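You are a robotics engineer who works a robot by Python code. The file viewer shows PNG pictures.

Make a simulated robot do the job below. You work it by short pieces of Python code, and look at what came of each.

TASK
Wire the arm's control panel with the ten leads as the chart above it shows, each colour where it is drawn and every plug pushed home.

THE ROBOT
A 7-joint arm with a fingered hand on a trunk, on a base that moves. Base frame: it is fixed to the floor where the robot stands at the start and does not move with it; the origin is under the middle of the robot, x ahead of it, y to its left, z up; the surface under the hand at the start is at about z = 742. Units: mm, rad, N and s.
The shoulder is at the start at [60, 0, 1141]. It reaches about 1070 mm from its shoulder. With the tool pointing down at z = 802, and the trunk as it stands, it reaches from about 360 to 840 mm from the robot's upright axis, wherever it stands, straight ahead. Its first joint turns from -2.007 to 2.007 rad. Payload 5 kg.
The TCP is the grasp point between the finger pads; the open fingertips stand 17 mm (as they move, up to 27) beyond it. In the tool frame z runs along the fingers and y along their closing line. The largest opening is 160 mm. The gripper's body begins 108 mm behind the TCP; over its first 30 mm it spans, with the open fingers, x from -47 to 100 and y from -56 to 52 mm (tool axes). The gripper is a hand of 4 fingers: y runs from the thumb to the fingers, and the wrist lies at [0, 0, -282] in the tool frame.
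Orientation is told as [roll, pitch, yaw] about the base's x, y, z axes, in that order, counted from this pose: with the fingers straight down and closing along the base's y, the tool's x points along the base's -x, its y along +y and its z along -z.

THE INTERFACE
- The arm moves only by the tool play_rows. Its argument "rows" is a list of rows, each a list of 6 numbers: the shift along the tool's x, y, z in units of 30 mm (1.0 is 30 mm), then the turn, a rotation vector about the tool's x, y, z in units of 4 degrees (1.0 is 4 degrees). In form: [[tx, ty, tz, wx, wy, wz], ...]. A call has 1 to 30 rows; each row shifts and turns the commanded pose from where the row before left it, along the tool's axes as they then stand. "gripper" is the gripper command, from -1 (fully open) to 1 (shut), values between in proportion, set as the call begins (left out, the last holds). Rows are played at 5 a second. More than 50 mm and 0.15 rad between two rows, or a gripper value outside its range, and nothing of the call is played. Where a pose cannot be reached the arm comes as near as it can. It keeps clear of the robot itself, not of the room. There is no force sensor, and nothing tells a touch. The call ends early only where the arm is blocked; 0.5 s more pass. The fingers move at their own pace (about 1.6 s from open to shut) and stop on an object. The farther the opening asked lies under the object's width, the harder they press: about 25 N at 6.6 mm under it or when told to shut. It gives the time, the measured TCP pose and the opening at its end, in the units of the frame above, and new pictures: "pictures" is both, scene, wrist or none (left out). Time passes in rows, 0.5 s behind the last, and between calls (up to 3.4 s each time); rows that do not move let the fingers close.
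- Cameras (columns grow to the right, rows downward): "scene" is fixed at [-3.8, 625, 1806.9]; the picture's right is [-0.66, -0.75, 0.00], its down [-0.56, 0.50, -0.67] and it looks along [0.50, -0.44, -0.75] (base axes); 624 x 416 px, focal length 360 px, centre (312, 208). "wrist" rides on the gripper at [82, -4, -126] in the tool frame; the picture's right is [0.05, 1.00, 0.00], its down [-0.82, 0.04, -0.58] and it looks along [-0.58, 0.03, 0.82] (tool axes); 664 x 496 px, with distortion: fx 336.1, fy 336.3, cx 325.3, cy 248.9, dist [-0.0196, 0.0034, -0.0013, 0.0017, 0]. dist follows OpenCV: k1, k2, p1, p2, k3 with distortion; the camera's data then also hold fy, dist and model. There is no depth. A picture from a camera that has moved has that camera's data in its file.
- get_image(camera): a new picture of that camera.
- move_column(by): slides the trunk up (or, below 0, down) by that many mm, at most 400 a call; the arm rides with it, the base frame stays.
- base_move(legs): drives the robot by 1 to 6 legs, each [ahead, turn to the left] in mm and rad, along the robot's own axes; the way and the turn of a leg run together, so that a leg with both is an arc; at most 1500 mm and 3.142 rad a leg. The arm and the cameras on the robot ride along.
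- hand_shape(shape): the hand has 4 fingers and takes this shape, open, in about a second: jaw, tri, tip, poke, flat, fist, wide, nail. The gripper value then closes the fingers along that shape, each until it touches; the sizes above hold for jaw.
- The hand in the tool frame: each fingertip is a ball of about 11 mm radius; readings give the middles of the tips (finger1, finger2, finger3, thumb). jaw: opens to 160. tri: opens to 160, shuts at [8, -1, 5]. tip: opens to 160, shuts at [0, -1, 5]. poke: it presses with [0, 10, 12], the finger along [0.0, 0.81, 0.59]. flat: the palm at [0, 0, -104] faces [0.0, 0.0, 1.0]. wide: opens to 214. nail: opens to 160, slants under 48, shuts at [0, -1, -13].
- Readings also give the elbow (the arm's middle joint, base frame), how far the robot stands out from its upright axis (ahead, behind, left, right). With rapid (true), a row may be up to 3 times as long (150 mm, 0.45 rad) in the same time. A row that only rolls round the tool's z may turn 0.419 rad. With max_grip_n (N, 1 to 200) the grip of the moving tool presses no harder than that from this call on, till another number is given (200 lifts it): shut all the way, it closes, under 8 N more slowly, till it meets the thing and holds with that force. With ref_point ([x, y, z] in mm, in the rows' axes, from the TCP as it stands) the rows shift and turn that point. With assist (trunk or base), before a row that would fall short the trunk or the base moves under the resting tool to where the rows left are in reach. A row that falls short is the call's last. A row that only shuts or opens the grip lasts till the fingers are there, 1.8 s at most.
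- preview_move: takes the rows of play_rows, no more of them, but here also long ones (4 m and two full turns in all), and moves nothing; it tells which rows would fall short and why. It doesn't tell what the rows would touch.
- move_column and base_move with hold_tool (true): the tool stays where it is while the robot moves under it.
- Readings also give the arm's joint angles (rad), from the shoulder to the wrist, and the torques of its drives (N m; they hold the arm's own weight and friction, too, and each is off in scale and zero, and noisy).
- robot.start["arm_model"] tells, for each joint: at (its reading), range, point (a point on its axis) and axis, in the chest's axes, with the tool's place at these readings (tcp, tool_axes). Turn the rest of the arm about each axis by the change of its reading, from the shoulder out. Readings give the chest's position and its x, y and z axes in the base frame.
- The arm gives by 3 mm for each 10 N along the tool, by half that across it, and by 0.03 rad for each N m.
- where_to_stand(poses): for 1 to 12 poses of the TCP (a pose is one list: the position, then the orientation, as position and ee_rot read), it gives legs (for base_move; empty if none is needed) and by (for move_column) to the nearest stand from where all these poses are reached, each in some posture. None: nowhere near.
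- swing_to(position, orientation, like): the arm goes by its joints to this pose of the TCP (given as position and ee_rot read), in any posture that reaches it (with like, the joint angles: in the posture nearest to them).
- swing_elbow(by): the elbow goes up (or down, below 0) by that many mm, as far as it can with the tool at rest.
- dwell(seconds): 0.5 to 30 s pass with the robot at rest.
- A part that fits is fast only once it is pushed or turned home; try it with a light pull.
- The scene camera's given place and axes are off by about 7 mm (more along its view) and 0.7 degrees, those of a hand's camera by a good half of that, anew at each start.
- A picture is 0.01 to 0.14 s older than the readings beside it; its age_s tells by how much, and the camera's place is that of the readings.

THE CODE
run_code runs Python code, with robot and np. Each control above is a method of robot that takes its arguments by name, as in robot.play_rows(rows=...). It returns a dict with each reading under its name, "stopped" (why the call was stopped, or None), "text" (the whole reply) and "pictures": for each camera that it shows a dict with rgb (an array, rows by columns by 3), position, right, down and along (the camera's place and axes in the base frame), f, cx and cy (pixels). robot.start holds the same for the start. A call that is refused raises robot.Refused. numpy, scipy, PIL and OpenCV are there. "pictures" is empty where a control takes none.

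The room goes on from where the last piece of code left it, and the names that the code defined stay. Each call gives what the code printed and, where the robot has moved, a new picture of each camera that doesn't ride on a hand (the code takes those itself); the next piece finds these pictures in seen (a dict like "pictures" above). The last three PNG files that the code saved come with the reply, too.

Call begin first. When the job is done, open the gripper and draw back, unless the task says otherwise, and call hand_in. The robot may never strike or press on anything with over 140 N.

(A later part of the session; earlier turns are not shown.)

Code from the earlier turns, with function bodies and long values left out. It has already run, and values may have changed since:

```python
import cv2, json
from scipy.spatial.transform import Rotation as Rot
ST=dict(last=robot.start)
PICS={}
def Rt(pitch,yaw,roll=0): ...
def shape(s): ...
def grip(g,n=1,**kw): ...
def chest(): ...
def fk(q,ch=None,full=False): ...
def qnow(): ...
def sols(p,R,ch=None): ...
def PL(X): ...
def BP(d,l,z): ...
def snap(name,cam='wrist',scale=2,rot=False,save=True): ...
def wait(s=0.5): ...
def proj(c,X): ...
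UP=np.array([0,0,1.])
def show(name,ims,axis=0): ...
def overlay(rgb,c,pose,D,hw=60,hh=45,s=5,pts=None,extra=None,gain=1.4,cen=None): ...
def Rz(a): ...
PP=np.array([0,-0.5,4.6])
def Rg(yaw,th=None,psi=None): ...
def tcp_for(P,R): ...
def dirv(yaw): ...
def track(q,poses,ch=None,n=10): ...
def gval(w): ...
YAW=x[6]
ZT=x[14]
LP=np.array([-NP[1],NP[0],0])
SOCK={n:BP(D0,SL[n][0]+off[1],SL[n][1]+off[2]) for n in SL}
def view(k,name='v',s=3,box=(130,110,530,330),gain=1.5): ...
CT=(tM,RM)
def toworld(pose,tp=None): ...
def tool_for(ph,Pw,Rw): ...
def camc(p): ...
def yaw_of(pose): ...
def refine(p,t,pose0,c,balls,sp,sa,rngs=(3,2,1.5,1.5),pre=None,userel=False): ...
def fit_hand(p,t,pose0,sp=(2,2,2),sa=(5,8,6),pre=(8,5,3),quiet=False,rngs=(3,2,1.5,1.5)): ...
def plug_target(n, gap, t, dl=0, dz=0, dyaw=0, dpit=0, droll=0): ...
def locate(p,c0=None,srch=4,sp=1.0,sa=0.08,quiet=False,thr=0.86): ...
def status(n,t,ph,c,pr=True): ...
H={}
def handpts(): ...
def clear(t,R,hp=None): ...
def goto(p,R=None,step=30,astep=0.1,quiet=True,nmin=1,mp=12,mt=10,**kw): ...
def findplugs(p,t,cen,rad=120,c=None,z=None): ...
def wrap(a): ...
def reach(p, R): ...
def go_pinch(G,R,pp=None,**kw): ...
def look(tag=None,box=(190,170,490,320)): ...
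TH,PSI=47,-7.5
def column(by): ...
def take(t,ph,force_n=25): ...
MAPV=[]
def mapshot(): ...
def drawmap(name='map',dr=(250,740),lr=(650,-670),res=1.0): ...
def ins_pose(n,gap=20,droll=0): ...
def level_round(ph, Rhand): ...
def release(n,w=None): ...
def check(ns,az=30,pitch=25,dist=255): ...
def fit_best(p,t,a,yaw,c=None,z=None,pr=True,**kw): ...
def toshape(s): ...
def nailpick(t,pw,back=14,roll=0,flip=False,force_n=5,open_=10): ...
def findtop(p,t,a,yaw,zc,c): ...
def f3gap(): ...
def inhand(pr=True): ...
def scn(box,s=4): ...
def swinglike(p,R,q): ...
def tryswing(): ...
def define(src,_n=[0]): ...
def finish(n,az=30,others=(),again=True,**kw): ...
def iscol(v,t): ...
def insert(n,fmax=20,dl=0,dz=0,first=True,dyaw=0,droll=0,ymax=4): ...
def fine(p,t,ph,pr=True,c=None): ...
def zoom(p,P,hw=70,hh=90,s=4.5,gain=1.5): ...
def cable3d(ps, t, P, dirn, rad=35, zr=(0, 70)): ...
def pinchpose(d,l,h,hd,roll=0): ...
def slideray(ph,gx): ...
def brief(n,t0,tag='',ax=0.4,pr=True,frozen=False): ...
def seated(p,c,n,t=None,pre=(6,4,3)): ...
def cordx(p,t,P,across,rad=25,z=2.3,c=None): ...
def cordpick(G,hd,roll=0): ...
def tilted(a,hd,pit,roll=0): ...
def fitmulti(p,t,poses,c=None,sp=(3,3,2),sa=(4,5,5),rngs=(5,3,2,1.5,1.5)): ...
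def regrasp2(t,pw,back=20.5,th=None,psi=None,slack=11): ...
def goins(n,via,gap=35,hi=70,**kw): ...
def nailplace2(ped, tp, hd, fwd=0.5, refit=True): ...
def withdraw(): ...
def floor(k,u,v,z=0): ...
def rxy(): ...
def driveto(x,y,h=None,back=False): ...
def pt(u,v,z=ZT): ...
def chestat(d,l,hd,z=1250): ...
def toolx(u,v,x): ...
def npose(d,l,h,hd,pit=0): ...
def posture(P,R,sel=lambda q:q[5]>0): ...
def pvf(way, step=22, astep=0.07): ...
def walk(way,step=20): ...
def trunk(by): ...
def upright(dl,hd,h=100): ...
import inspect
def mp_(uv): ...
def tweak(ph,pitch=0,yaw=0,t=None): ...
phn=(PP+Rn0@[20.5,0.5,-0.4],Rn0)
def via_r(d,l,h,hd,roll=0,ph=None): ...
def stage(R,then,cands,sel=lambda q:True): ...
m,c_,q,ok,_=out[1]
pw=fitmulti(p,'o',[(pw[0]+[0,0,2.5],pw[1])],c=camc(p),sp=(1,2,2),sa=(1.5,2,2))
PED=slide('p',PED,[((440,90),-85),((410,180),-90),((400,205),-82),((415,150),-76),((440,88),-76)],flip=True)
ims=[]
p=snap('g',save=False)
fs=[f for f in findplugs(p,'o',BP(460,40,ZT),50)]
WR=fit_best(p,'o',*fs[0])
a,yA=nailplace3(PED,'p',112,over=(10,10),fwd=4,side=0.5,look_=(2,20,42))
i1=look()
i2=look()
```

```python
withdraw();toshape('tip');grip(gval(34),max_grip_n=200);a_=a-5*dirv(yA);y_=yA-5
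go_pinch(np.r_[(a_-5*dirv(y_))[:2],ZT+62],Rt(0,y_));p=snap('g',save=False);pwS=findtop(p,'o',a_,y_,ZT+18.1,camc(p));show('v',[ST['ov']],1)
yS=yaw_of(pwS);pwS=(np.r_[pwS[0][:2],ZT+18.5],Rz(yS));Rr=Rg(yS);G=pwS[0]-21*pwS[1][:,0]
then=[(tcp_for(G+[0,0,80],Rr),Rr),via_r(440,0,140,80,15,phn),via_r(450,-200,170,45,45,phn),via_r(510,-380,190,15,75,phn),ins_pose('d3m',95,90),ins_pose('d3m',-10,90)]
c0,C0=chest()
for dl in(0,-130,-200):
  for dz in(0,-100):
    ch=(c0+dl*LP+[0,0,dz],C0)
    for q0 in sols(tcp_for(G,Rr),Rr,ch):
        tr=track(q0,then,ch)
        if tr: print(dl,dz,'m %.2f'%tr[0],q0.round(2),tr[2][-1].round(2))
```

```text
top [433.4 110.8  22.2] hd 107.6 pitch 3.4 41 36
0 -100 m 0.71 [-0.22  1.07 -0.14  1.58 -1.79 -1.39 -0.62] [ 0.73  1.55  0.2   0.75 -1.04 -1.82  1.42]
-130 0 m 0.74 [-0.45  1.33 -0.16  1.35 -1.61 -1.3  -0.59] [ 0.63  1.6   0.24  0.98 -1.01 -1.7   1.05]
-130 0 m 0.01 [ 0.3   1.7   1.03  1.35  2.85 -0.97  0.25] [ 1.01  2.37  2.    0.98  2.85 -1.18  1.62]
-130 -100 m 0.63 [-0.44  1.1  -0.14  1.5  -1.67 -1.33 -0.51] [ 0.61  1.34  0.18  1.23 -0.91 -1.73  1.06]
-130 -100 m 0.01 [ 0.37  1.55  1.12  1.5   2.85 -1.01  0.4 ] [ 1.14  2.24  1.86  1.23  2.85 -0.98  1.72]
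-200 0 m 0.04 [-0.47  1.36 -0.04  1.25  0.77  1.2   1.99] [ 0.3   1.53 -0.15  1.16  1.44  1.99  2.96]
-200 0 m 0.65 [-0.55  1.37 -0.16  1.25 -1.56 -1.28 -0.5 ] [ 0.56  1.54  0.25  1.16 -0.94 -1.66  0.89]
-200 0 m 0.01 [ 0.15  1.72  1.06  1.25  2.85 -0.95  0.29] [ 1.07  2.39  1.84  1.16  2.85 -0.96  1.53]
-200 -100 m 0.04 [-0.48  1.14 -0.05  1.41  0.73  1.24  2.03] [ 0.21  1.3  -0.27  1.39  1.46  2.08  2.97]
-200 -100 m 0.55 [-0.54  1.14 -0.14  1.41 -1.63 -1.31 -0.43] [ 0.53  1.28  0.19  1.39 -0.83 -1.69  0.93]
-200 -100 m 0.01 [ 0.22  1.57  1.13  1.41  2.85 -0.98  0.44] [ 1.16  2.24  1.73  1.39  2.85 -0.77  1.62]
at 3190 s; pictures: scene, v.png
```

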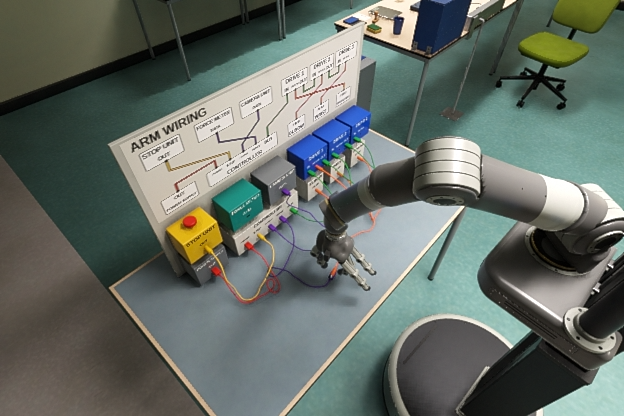

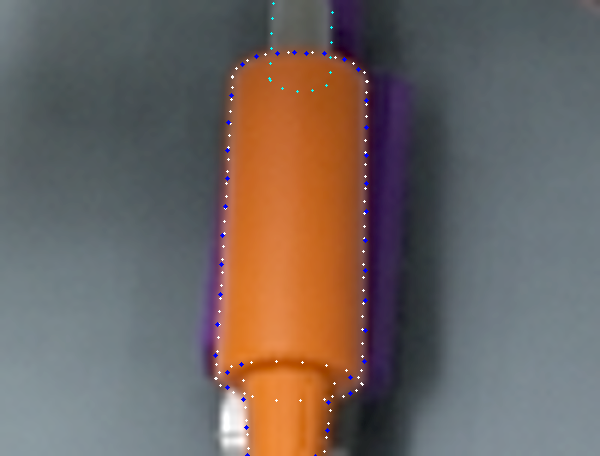

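```python
for dr in(55,65):
  then=[(tcp_for(G+[0,0,80],Rr),Rr),via_r(440,0,140,80,10,phn),via_r(450,-200,170,45,25,phn),via_r(510,-380,190,15,45,phn),ins_pose('d3m',95,dr),ins_pose('d3m',-10,dr)]
  for dz in(0,-100):
    ch=(c0+[0,0,dz],C0)
    for q0 in sols(tcp_for(G,Rr),Rr,ch):
        tr=track(q0,then,ch)
        if tr: print(dr,dz,'m %.2f'%tr[0],q0.round(2),tr[2][-1].round(2))
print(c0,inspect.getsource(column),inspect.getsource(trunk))
```

```text
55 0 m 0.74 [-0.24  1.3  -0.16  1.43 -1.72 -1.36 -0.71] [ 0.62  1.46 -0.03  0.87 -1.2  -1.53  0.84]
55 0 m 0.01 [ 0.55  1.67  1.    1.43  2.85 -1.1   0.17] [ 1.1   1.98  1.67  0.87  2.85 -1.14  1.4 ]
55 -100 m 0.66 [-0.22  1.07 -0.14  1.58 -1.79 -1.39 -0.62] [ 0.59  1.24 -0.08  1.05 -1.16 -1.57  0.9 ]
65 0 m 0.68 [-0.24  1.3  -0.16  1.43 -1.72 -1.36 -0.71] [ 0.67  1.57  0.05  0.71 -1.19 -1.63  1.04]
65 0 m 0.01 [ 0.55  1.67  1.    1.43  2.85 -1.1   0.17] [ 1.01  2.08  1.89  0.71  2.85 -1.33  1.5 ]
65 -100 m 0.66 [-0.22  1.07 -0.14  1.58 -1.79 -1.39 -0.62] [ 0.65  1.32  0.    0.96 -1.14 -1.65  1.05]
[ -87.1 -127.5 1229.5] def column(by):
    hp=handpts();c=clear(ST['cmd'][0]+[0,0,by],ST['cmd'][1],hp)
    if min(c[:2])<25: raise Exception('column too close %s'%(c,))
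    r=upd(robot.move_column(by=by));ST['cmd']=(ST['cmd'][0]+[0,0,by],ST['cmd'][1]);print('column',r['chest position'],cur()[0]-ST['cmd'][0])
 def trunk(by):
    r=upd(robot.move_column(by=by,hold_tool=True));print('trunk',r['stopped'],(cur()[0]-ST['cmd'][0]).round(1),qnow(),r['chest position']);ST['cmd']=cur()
at 3190 s; pictures: none, as the robot has not moved
```

```python
goto(ST['cmd'][0]+[0,0,80]);goto(BP(360,10,ZT+400));column(-100)
then=[(tcp_for(G+[0,0,60],Rr),Rr),(tcp_for(G,Rr),Rr),(tcp_for(G+[0,0,80],Rr),Rr),via_r(440,0,140,80,10,phn),via_r(450,-200,170,45,25,phn),via_r(510,-380,190,15,45,phn),ins_pose('d3m',95,60),ins_pose('d3m',-10,60)]
out=stage(Rr,then,[(380,80,200),(350,60,250)])
good=[o_ for o_ in out if o_[0]>0.4 and o_[3]]
m,c_,q,ok,_=good[0];swinglike(BP(c_[0],c_[1],ZT+c_[2]),Rr,q)
pw,ph=regrasp2('o',pwS,back=21);print(PL(pw[0]),wrap(yaw_of(pw)-YAW),qnow())
```

```text
column [-87.0, -127.4, 1128.9] [-0.92 -2.38 -2.75]
0.66 (380, 80, 200) [-0.17  0.6  -0.08  1.9  -1.89 -1.46 -0.45] False [ 0.64  1.28  0.    1.   -1.2  -1.58  0.97]
0.62 (350, 60, 250) [-0.12  0.45 -0.06  2.   -1.93 -1.52 -0.39] False [ 0.65  1.28  0.02  1.   -1.22 -1.57  0.97]
Traceback (most recent call last):
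  File "code346", line 5, in <module>
    m,c_,q,ok,_=good[0];swinglike(BP(c_[0],c_[1],ZT+c_[2]),Rr,q)
                ~~~~^^^
IndexError: list index out of range
at 3195 s; pictures: scene
```

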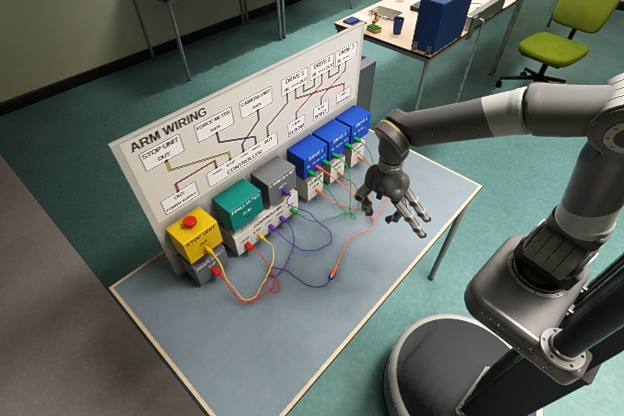

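```python
print(qnow())
def swc(q,q0=None):
    q0=qnow() if q0 is None else q0;hp=handpts();C=np.array([clear(*fk(q0+(q-q0)*s),hp) for s in np.linspace(0,1,25)]);return C[:,:2].min(0).round()
for o_ in out: print(swc(o_[2]))
goto(BP(300,30,ZT+230));print(qnow())
out=stage(Rr,then,[(330,100,190),(300,80,220),(270,120,220)])
for o_ in out: print(swc(o_[2]))
```

```text
[-1.48  0.21 -1.19  2.08 -0.09  1.16  2.63]
[ 85. 181.]
[ 99. 231.]
[-1.58  0.2  -1.16  2.3   0.02  0.9   2.78]
0.59 (330, 100, 190) [-0.21  0.54 -0.07  2.06 -1.88 -1.35 -0.54] True [ 0.65  1.28  0.01  1.   -1.2  -1.58  0.97]
0.49 (300, 80, 220) [-0.16  0.43 -0.05  2.16 -1.92 -1.38 -0.52] True [ 0.65  1.28  0.02  1.   -1.22 -1.57  0.97]
0.41 (270, 120, 220) [-0.26  0.38 -0.05  2.24 -1.87 -1.3  -0.54] True [ 0.65  1.28  0.01  1.   -1.2  -1.58  0.97]
[121. 166.]
[135. 194.]
[142. 192.]
at 3196 s; pictures: scene
```

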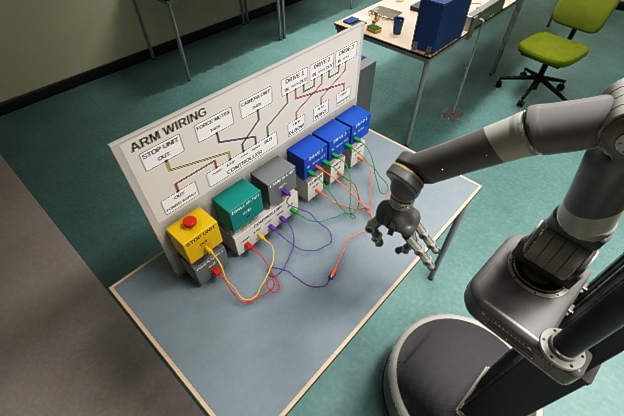

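```python
m,c_,q,ok,_=out[1];swinglike(BP(c_[0],c_[1],ZT+c_[2]),Rr,q)
pw,ph=regrasp2('o',(pwS[0]+[0,0,1],pwS[1]),back=21.5);print(PL(pw[0]),wrap(yaw_of(pw)-YAW),qnow())
```

```text
swung [-0.16  0.43 -0.05  2.16 -1.92 -1.38 -0.52]
multi [432.1 116.2  17.3] rpy [  0.    1.  107.4] 64 53
multi [432.1 115.6  16.9] rpy [ -0.    0.5 107.5] 65 54
tips [[-21.9, 22.9, 2.0], [-18.5, -23.6, -0.5]]
[432.06 115.56 757.98] 107.52850922902849 [-0.14  1.07 -0.03  1.58 -1.88 -1.33 -0.6 ]
at 3207 s; pictures: scene, v.png
```

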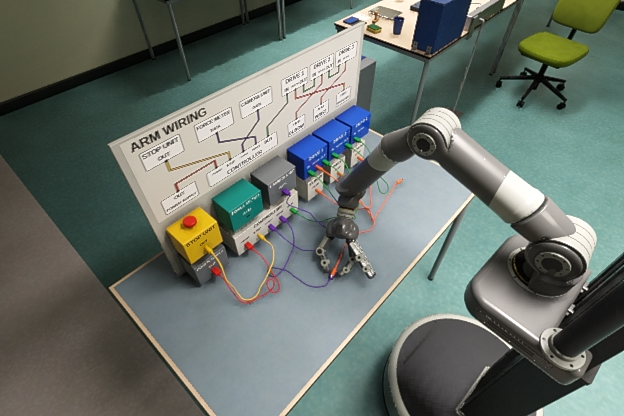

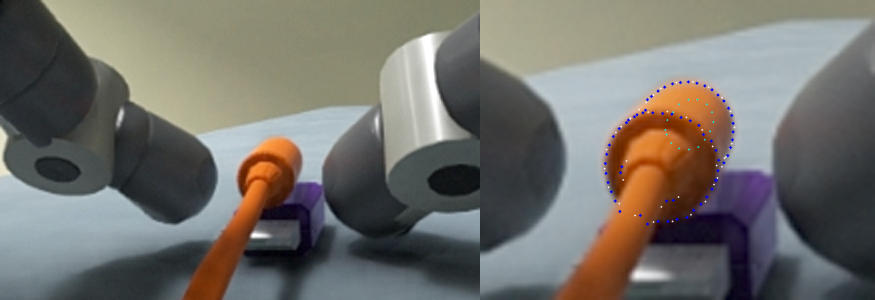

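```python
take('o',ph);H['ph']=level_round(fine(PICS['g'],'o',H['ph'],pr=2),Rg(0));ph1=H['ph']
show('v',[overlay(PICS['g'],'o',ph1,s=7),view('g',None,1,(0,3,664,493),1.2)],1)
```

```text
opening 0.0
hand d [ 0.  -1.   0.2  0.   3.   1.4] sd [1.9 0.7 0.9 0.1 7.  5.6] n 11 6 mad 0.46 tips [[-21.0, 4.7, 1.0], [-22.1, -9.3, 1.2], [-22.2, 117.4, 43.6]]
fine 4.8 12 8 (-5, -2) dyaw -5.7 tip shift [-2.5 -3.9 -2. ] tips [[-19.3, 5.7, 1.3], [-19.0, -8.3, 1.5]]
fine 4.8 12 8 (-2.5, -2) dyaw -3.5 tip shift [-2.4 -2.5 -1.9] tips [[-19.1, 5.4, 1.3], [-19.3, -8.6, 1.5]]
at 3212 s; pictures: scene, v.png
```

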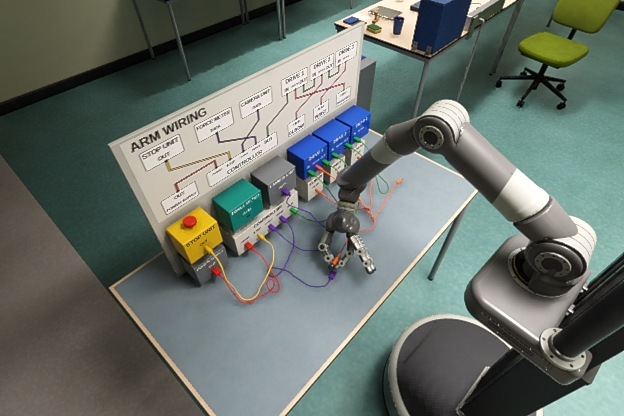

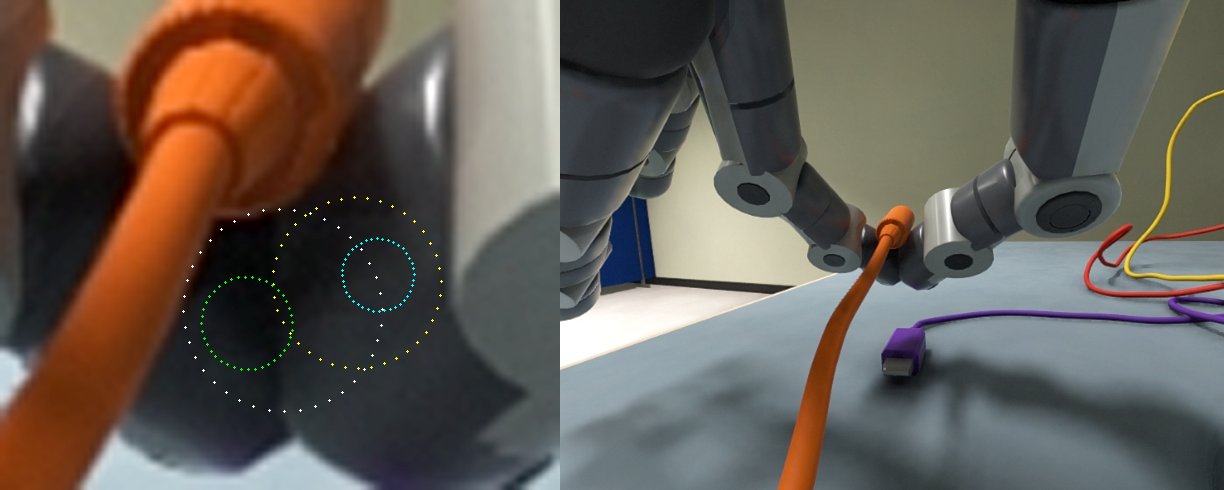

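```python
p=PICS['g'];c=camc(p)
st=fitmulti(p,'p',[(ST['ped'][0]+BP(dx,dy,0),Rz(yaw_of(ST['ped'])+dy_)) for dx,dy in((0,0),(4,0),(-4,0),(0,5),(0,-5)) for dy_ in(0,-8,8)],c=c,sp=(4,4,2),sa=(2,2,6))
o1=ST['ov'];cenS=st[0]-13.6*st[1][:,0];tc,Rc=ST['cmd'];Pn=tc+Rc@PP;y_=yaw_of(pw)
print('pinch rel step centre (fwd,left,up)',((Pn-cenS)@np.array([dirv(y_),dirv(y_+90),UP]).T).round(1));show('v',[o1],1)
```

```text
multi [440.   88.6   7. ] rpy [ -0.5   0.1 -76.7] 44 36
pinch rel step centre (fwd,left,up) [-6.3  0.3 45.4]
at 3212 s; pictures: v.png
```

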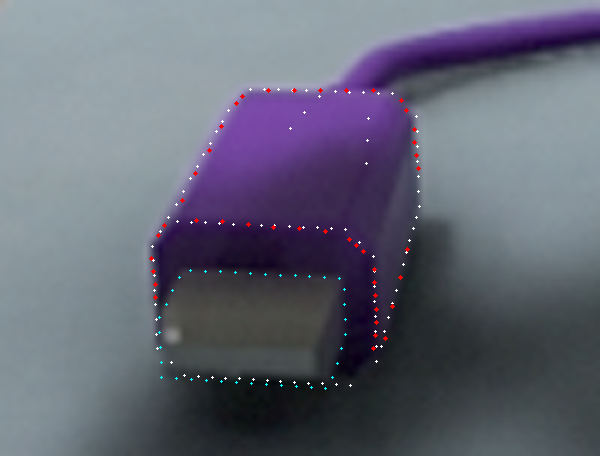

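```python
cands=[(ph[0]+ph[1]@[dx,dy,dz],ph[1]@Rot.from_euler('y',-pi,degrees=True).as_matrix()) for dx in(-6,-12) for dy in(1,3) for dz in(13,15,17) for pi in(0,10)]
best=None
for q_ in cands:
    try: pose,x,info=refine(p,'o',q_,CT,[],(4,3,3),(1,6,6),rngs=(5,3,2,1.5))
    except Exception: continue
    s_=info['nin']-0.3*info['n']
    if best is None or s_>best[0]: best=(s_,pose,ST['ov'],info)
pl=toworld(best[1],ST['cmd']);cenP=pl[0]-13.6*pl[1][:,0];A_=np.array([dirv(y_),dirv(y_+90),UP]).T
print(best[3]['n'],best[3]['nin'],((cenP-Pn)@A_).round(1),np.degrees(np.arcsin(pl[1][2,0])),wrap(yaw_of(pl)-YAW));show('v',[best[2]],1)
```

```text
61 52 [-4.8 -0.5 15.4] 10.773997024520273 105.30859236496423
at 3212 s; pictures: v.png
```

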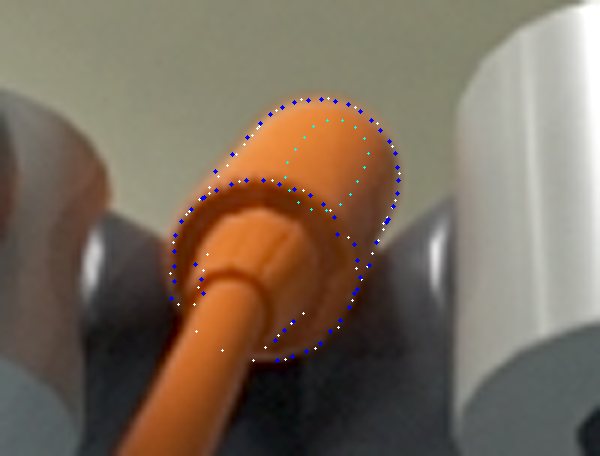

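```python
goto(ST['cmd'][0]+16*dirv(y_)+[0,0,-25.5],step=4,mt=-8);ims=[look()]
grip(gval(5),max_grip_n=200);grip(gval(9));ims.append(look());grip(gval(12.5));ims.append(look())
show('v',ims,1);print(ST['last']['opening'])
```

```text
11.3
at 3216 s; pictures: scene, v.png
```

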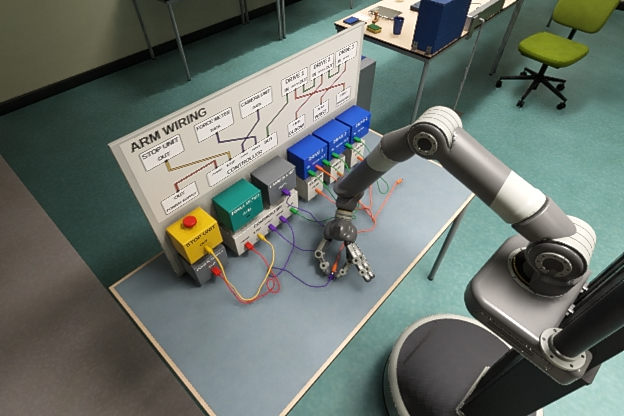

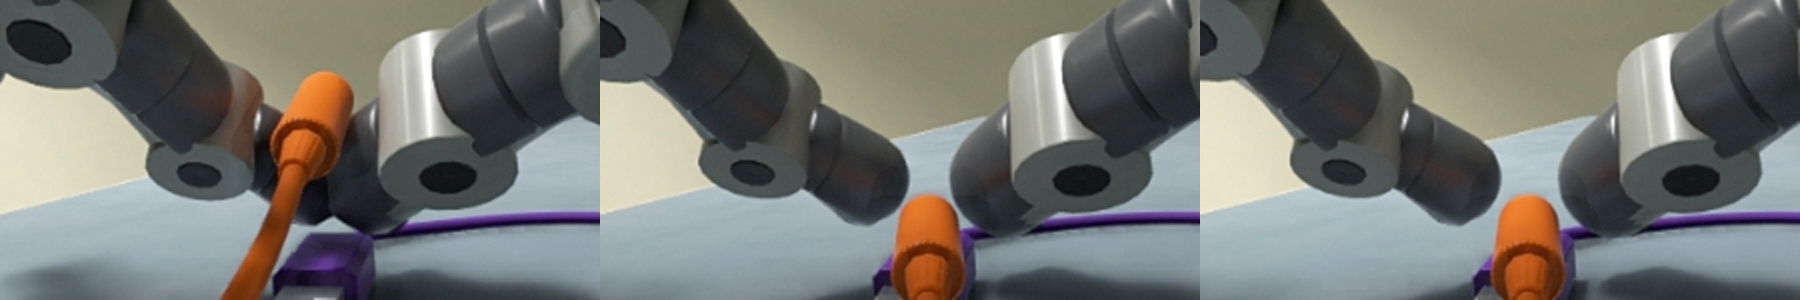

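```python
grip(gval(24));p=snap('g',save=False);c=camc(p)
cands=[(cenS+dirv(y_)*dx+[0,0,12.2+dz]+dy*dirv(y_+90),Rz(y_+ya)@Rot.from_euler('y',-pi,degrees=True).as_matrix()) for dx in(8,2,-4) for dy in(-3,0) for ya in(0,8) for pi,dz in((0,0),(12,2))]
pw=fitmulti(p,'o',cands,c=c,sp=(4,3,3),sa=(1,6,6));cenP=pw[0]-13.6*pw[1][:,0];print(((cenP-cenS)@A_).round(1))
show('v',[ST['ov'],view('g',None,2,(190,102,490,330),1.3)],1)
```

```text
multi [438.4  99.1  18.4] rpy [  0.2   6.  114.1] 67 52
[-16.5  -2.1   9.9]
at 3217 s; pictures: scene, v.png
```

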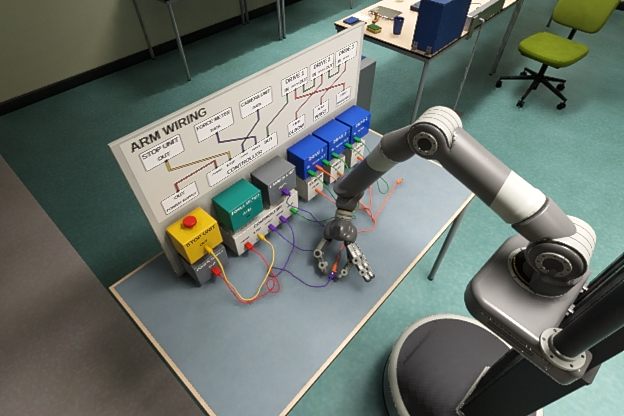

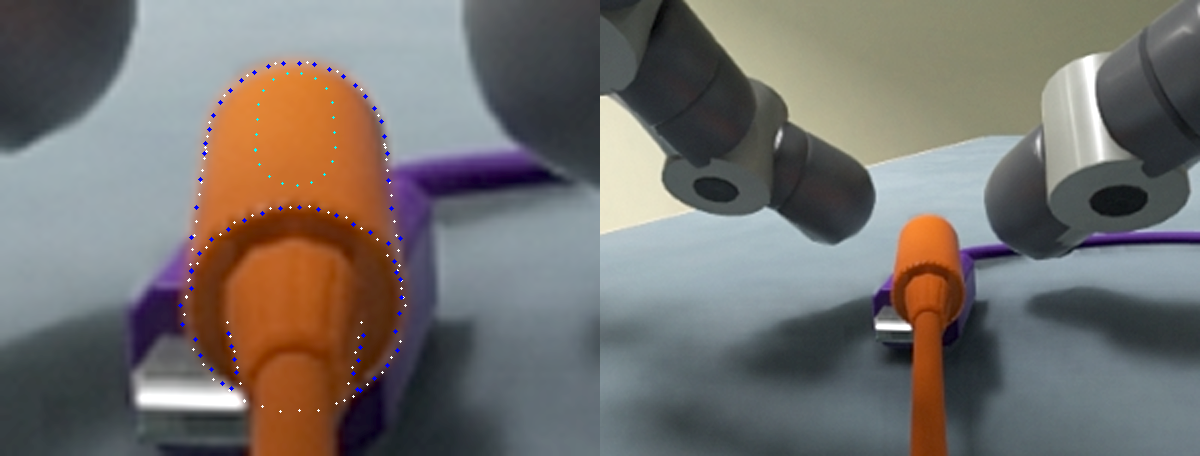

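```python
define('''
def lineup(t,pw,R,back=21,dz=1.8,dy=-1.0,n=3,zmin=16.3):
    G=pw[0]-back*pw[1][:,0]+dz*UP;G[2]=max(G[2],ZT+zmin);go_pinch(G+[0,0,9],R,step=8,mt=-8);go_pinch(G,R,step=5,mt=-8)
    for i in range(n):
        p=snap('g',save=False);pw=fitmulti(p,t,[(pw[0]+BP(a,b,0),pw[1]) for a,b in((0,0),(2,0),(-2,0),(0,2),(0,-2))],c=camc(p),sp=(1.5,2,2),sa=(1.5,2,2))
        ph=totool(pw,ST['cmd']);T=(np.array(p['tips'])-ph[0])@ph[1];e=np.array([-back,dy,dz])-(T[1]+T[3])/2;print('tips',T[[1,3]].round(1).tolist())
        if (abs(e[0])<1.5 and abs(e[1])<1.2 and abs(e[2])<0.7) or i==n-1: break
        goto(ST['cmd'][0]+0.8*pw[1]@np.clip(e,-4,4),mt=-8)
    show('v',[view('g',None,2,(220,170,460,320),1.3),cv2.resize(ST['ov'],(395,300),interpolation=cv2.INTER_AREA)],1);return pw,ph
''')
y_=yaw_of(pw);R_=Rg(y_,TH+2)
pw,ph=lineup('o',pw,R_,back=20.5)
```

```text
multi [438.4  98.4  18.7] rpy [  0.2   5.7 114.1] 63 47
tips [[-20.2, 23.4, 1.2], [-17.9, -23.1, -0.4]]
multi [438.1  99.2  19. ] rpy [  0.2   5.8 114.1] 66 50
tips [[-22.2, 22.6, 2.2], [-19.9, -23.9, 0.5]]
at 3220 s; pictures: scene, v.png
```

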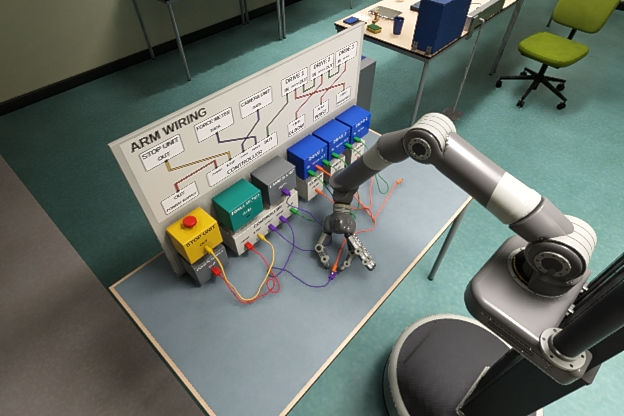

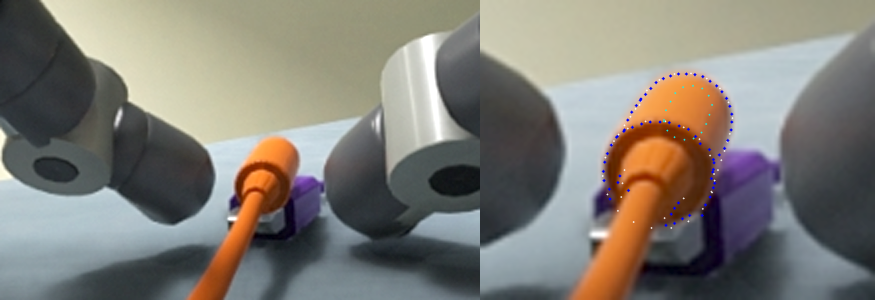

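```python
goto(ST['cmd'][0]+[0,0,0.5],mt=-8);grip(1,max_grip_n=6);p=snap('g',save=False);ph2=fit_hand(p,'o',ph,sp=(2,2,2));i0=overlay(p,'o',ph2,s=6);print(ST['last']['opening'])
goto(ST['cmd'][0]+[0,0,20],step=7,mt=-15);p=snap('g',save=False);ph2=fit_hand(p,'o',ph2,sp=(2,2,2));i1=overlay(p,'o',ph2,s=6);print(ST['last']['opening']);show('v',[i0,i1],1)
```

```text
hand d [-0.1 -2.  -0.1 -0.  -0.9  2.6] sd [0.7 0.1 0.2 0.1 0.2 0.2] n 51 40 mad 0.18 tips [[-21.3, 14.3, 3.0], [-22.0, -17.0, 0.8], [-7.6, 105.2, 35.9]]
7.8
hand d [ 2.3  0.1 -0.5 -0.  -0.6  0.2] sd [0.7 0.1 0.2 0.1 0.2 0.2] n 48 36 mad 0.15 tips [[-23.5, 14.2, 3.6], [-24.3, -17.1, 1.3], [-5.2, 95.8, 31.9]]
7.8
at 3223 s; pictures: scene, v.png
```

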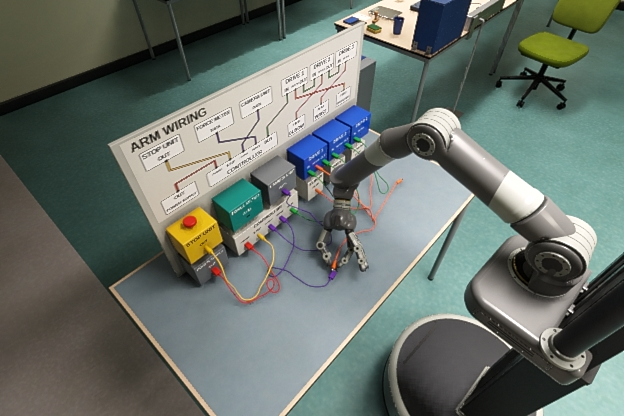

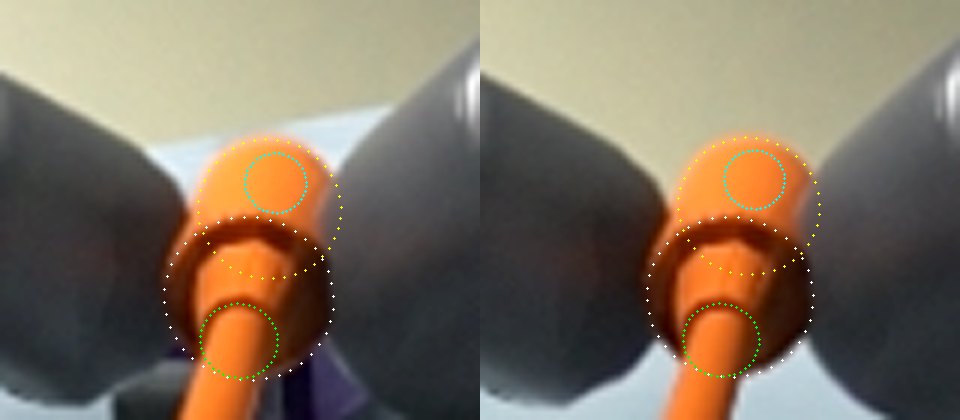

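```python
ims=[]
for f in(14,22):
    grip(1,max_grip_n=f);wait(0.8);p=snap('g',save=False);ph2=fit_hand(p,'o',ph2,sp=(1,2,2));ims.append(overlay(p,'o',ph2,s=6));print(ST['last']['opening'])
goto(ST['cmd'][0]+[0,0,25],mt=-5);p=snap('g',save=False);H.update(t='o',ph=level_round(fine(p,'o',ph2,pr=2),Rg(0)));ph1=H['ph'];ims.append(overlay(p,'o',ph1,s=6));show('v',ims,1)
```

```text
hand d [ 1.2  0.5 -0.1 -0.  -0.1 -0.9] sd [0.6 0.1 0.2 0.1 0.2 0.2] n 49 40 mad 0.08 tips [[-24.9, 13.6, 3.7], [-23.7, -16.2, 1.6], [-7.7, 94.9, 31.1]]
8.0
hand d [ 0.5  0.  -0.  -0.  -0.   0.2] sd [0.7 0.1 0.2 0.1 0.2 0.3] n 30 26 mad 0.09 tips [[-25.4, 13.5, 3.7], [-26.1, -15.1, 2.8], [-7.9, 94.8, 31.2]]
7.3
fine 19.9 32 28 (-2.5, -2) dyaw 0.0 tip shift [0.1 0.  0.1] tips [[-25.5, 13.5, 3.7], [-26.2, -15.1, 2.8]]
fine 19.1 31 27 (-5, -2) dyaw 0.1 tip shift [0.  0.  0.1] tips [[-25.4, 13.5, 3.7], [-26.1, -15.1, 2.8]]
at 3226 s; pictures: scene, v.png
```

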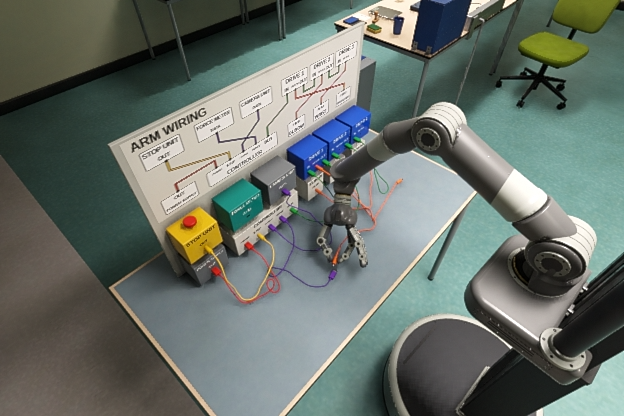

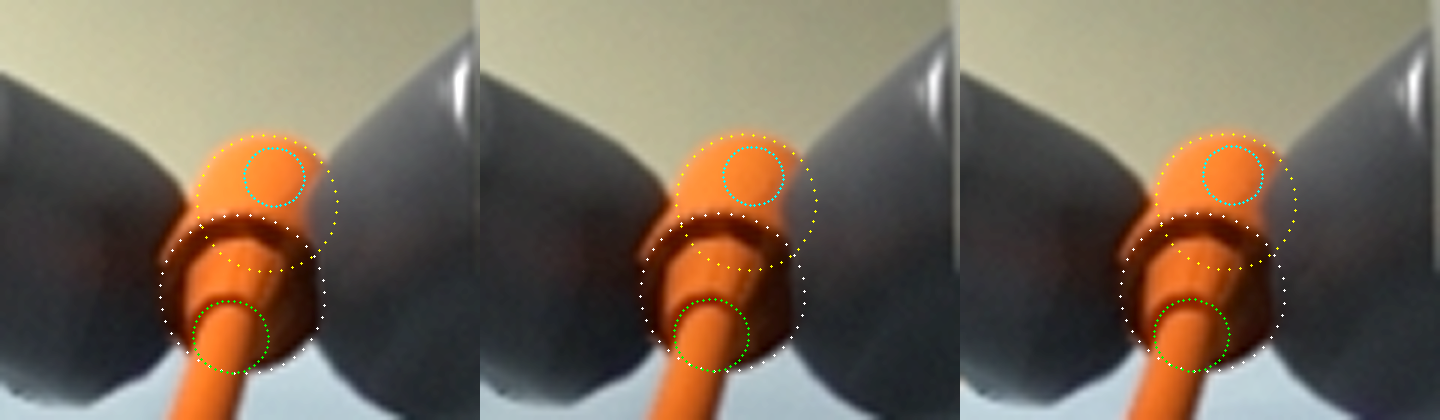

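```python
ph1=slideray(ph1,-22.5);H['ph']=ph1;H['ph0']=ph1;H['blind']=True
walk([via_r(435,70,120,100,3),via_r(435,-30,150,80,10),via_r(440,-200,175,45,25),via_r(490,-370,195,15,45),via_r(570,-400,190,2,60)])
p=snap('g',save=False);H['c']=locate(p,quiet=True);print('nloc',ST['nloc']);status('d3m','o',H['ph'],H['c']);print(f3gap(),qnow())
show('v',[overlay(p,'o',H['ph'],s=7),view('g',None,1,(0,3,664,493),1.2)],1);show('s',[scn((290,100,470,260),5)],1)
```

```text
0 [-0.15  0.77 -0.12  1.78 -1.92 -1.34 -0.4 ] [ 258. -103. 1379.]
1 [ 0.02  0.68 -0.19  1.89 -1.84 -1.4  -0.26] [ 230. -151. 1404.]
2 [ 0.34  0.68 -0.28  1.91 -1.68 -1.56  0.07] [ 207. -242. 1403.]
3 [ 0.7   0.88 -0.18  1.6  -1.45 -1.8   0.63] [ 187. -352. 1348.]
4 [ 0.77  1.03 -0.05  1.42 -1.28 -1.77  0.89] [ 193. -387. 1292.]
nloc 74
tip rel socket (in,left,up) [-143.44   -1.79   19.36] roll,pitch,yaw [60.   0.1  2. ]
60 [ 0.77  1.03 -0.05  1.42 -1.28 -1.77  0.89]
at 3235 s; pictures: scene, v.png, s.png
```

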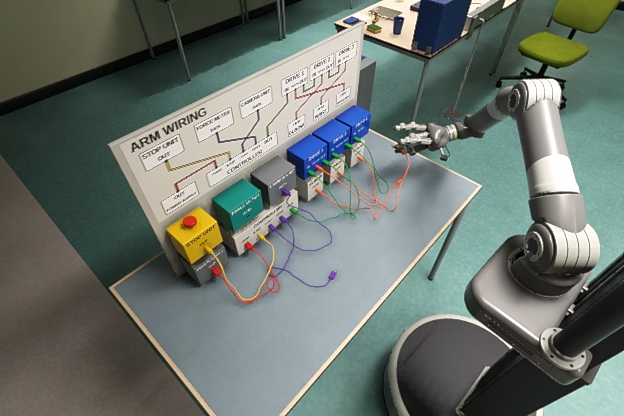

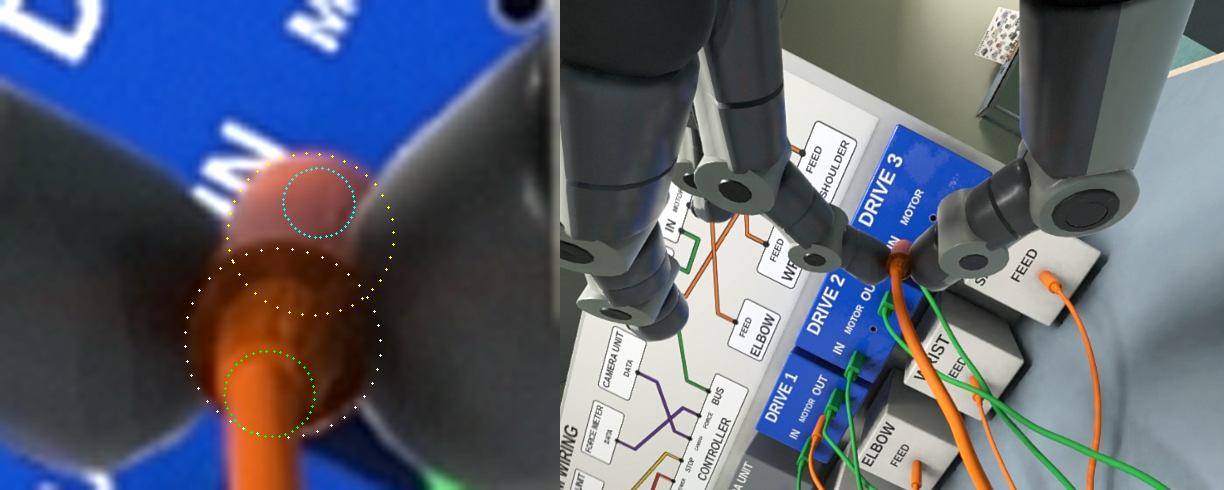

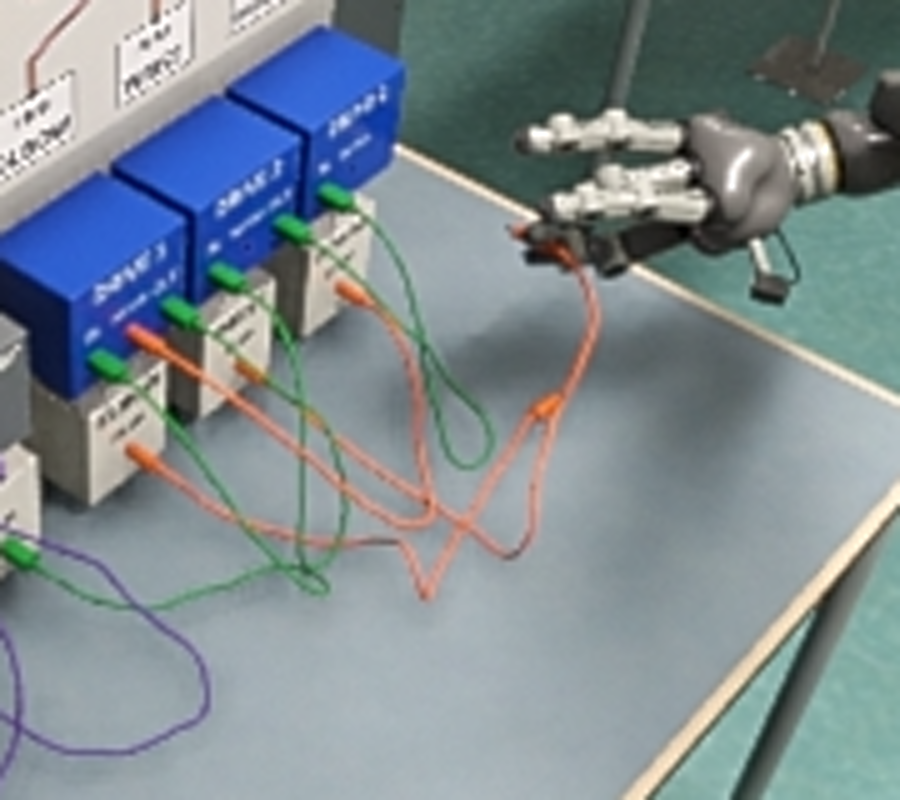

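```python
w=[tool_for(H['ph'],*plug_target('d3m',g,'o',droll=60,dz=dz)) for g,dz in((85,10),(35,0),(-18,0))];print(pvf(w))
goto(*w[0],step=16,astep=0.06);goto(*w[1],step=12);wait()
p=snap('g',save=False);H['c']=locate(p,quiet=True);print('nloc',ST['nloc']);status('d3m','o',H['ph'],H['c']);print(f3gap(),qnow());i0=overlay(p,'o',H['ph'],s=7)
u=proj(H['c'],SOCK['d3m']);print('socket in overlay px',(365-u[0]-0.5)*7,(275-u[1]-0.5)*7)
r_=insert('d3m',droll=60);print(r_,ST['lag'])
p=snap('g',save=False);show('v',[i0,overlay(p,'o',H['ph'],s=7),view('g',None,1,(0,3,664,493),1.2)],1)
```

```text
every row is in reach
nloc 48
tip rel socket (in,left,up) [-35.52  -0.36   0.61] roll,pitch,yaw [60.1  0.2 -0.1]
60 [ 0.68  1.21 -0.02  1.1  -1.27 -1.66  1.03]
socket in overlay px 346.5516306139265 119.38288721798773
s tip [-8.3 -0.5  0.8] py [0.4 0. ] F 0 lag 0.1 gx -22.5 f3 60 n 43
4 tip [ 2.  -0.4 -0. ] py [0.4 0. ] F 1 lag 0.3 gx -22.5 f3 49 n 42
5 tip [3.4 0.2 0. ] py [0.4 0. ] F -1 lag -0.5 gx -22.5 f3 48 n 42
6 tip [ 5.  -0.1  0. ] py [0.4 0.1] F -3 lag -1.1 gx -22.5 f3 47 n 42
7 tip [5.6 0.  0.1] py [0.4 0.1] F -5 lag -2.6 gx -22.5 f3 46 n 42
8 tip [ 7.1 -0.5 -0.2] py [0.3 0.2] F -8 lag -3.3 gx -22.5 f3 44 n 41
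9 tip [ 8.1 -0.4 -0.5] py [0.3 0.2] F -10 lag -4.5 gx -22.5 f3 43 n 41
10 tip [11.4 -0.4 -0. ] py [0.4 0.2] F -9 lag -3.5 gx -22.5 f3 40 n 41
11 tip [12.3 -0.  -0.3] py [0.3 0.3] F -12 lag -4.7 gx -22.5 f3 39 n 41
12 tip [12.6 -0.1 -0.3] py [0.3 0.3] F -16 lag -6.6 gx -22.5 f3 39 n 41
13 tip [13.   0.1 -0.4] py [0.2 0.4] F -21 lag -8.4 gx -22.6 f3 38 n 41
12.979589451657443 -8.518469130708468
at 3247 s; pictures: scene, v.png
```

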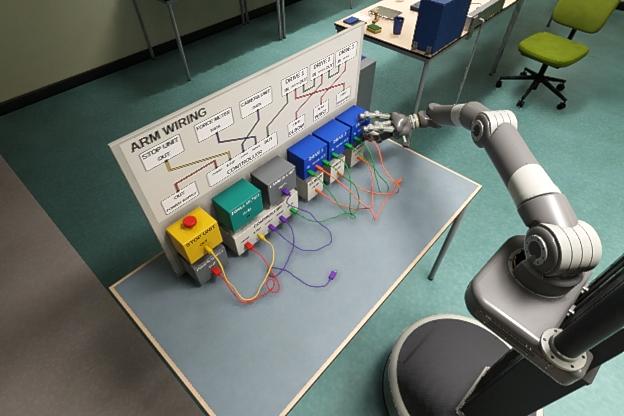

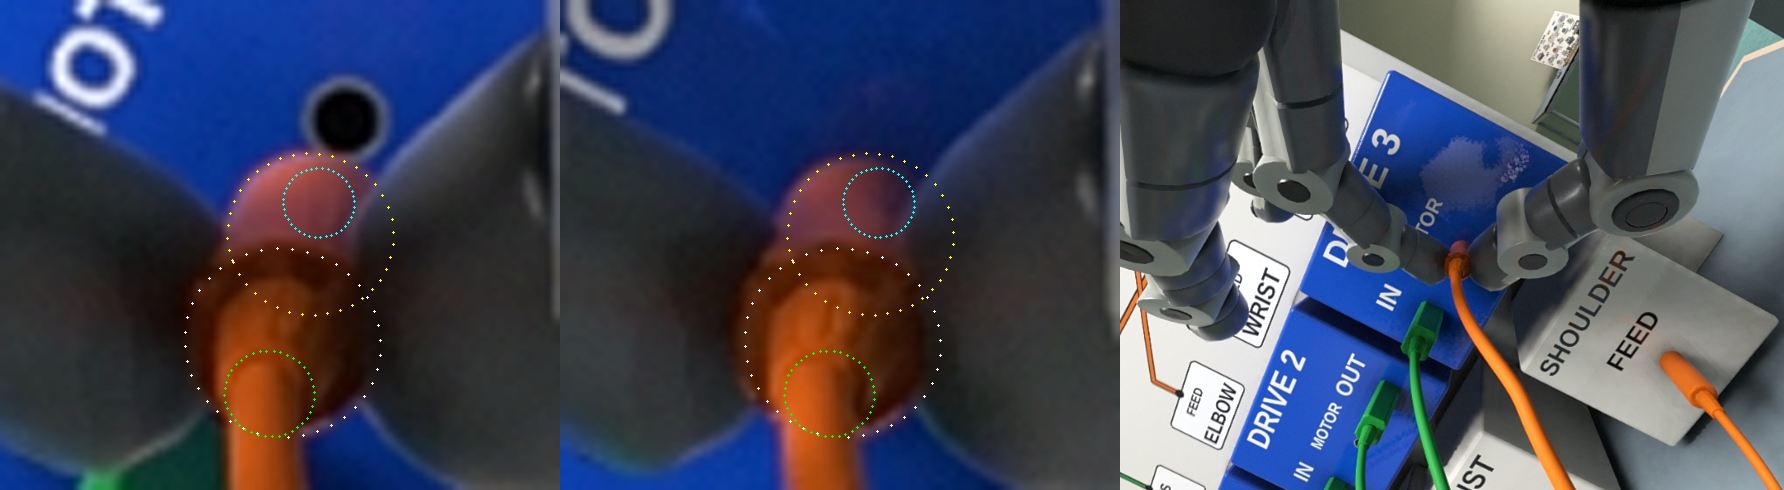

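```python
H['blind']=False;release('d3m');goto(ST['cmd'][0]+BP(-110,0,50),mp=0,step=20);a2=scn((290,100,470,260),4);show('s',[a2],1)
goto(BP(480,-380,1030),Rt(25,YAW+5),step=22);print(qnow())
check(['d3m','d3in','d2out'],az=0,pitch=15);print(qnow())
shape('wide');MAPV.clear()
for d,l,hd in[(450,-350,-10),(450,-80,0),(440,150,10)]:
    reach(BP(d,l,ZT+290),Rt(-15,YAW+hd));mapshot()
drawmap(dr=(260,740),lr=(320,-560),res=0.5);print(qnow())
```

```text
[ 0.03  0.32 -0.57  1.94 -2.2  -0.83  0.58]
d3m seated d [-0.1 -0.2  0.   0.   1.1  0.1] sd 0.3 31 27
d3in seated d [-1.3 -0.4 -0.   0.2 -2.6  1.4] sd 0.3 48 40
d2out seated d [-0.3 -0.3 -0.2  0.2 -0.5  1. ] sd 0.2 47 34
[-0.05  0.78 -0.57  1.24 -2.22 -1.21  1.24]
[-0.83  0.62 -0.42  1.41 -2.32 -1.72  2.21]
at 3272 s; pictures: scene, s.png, v.png, map.png
```

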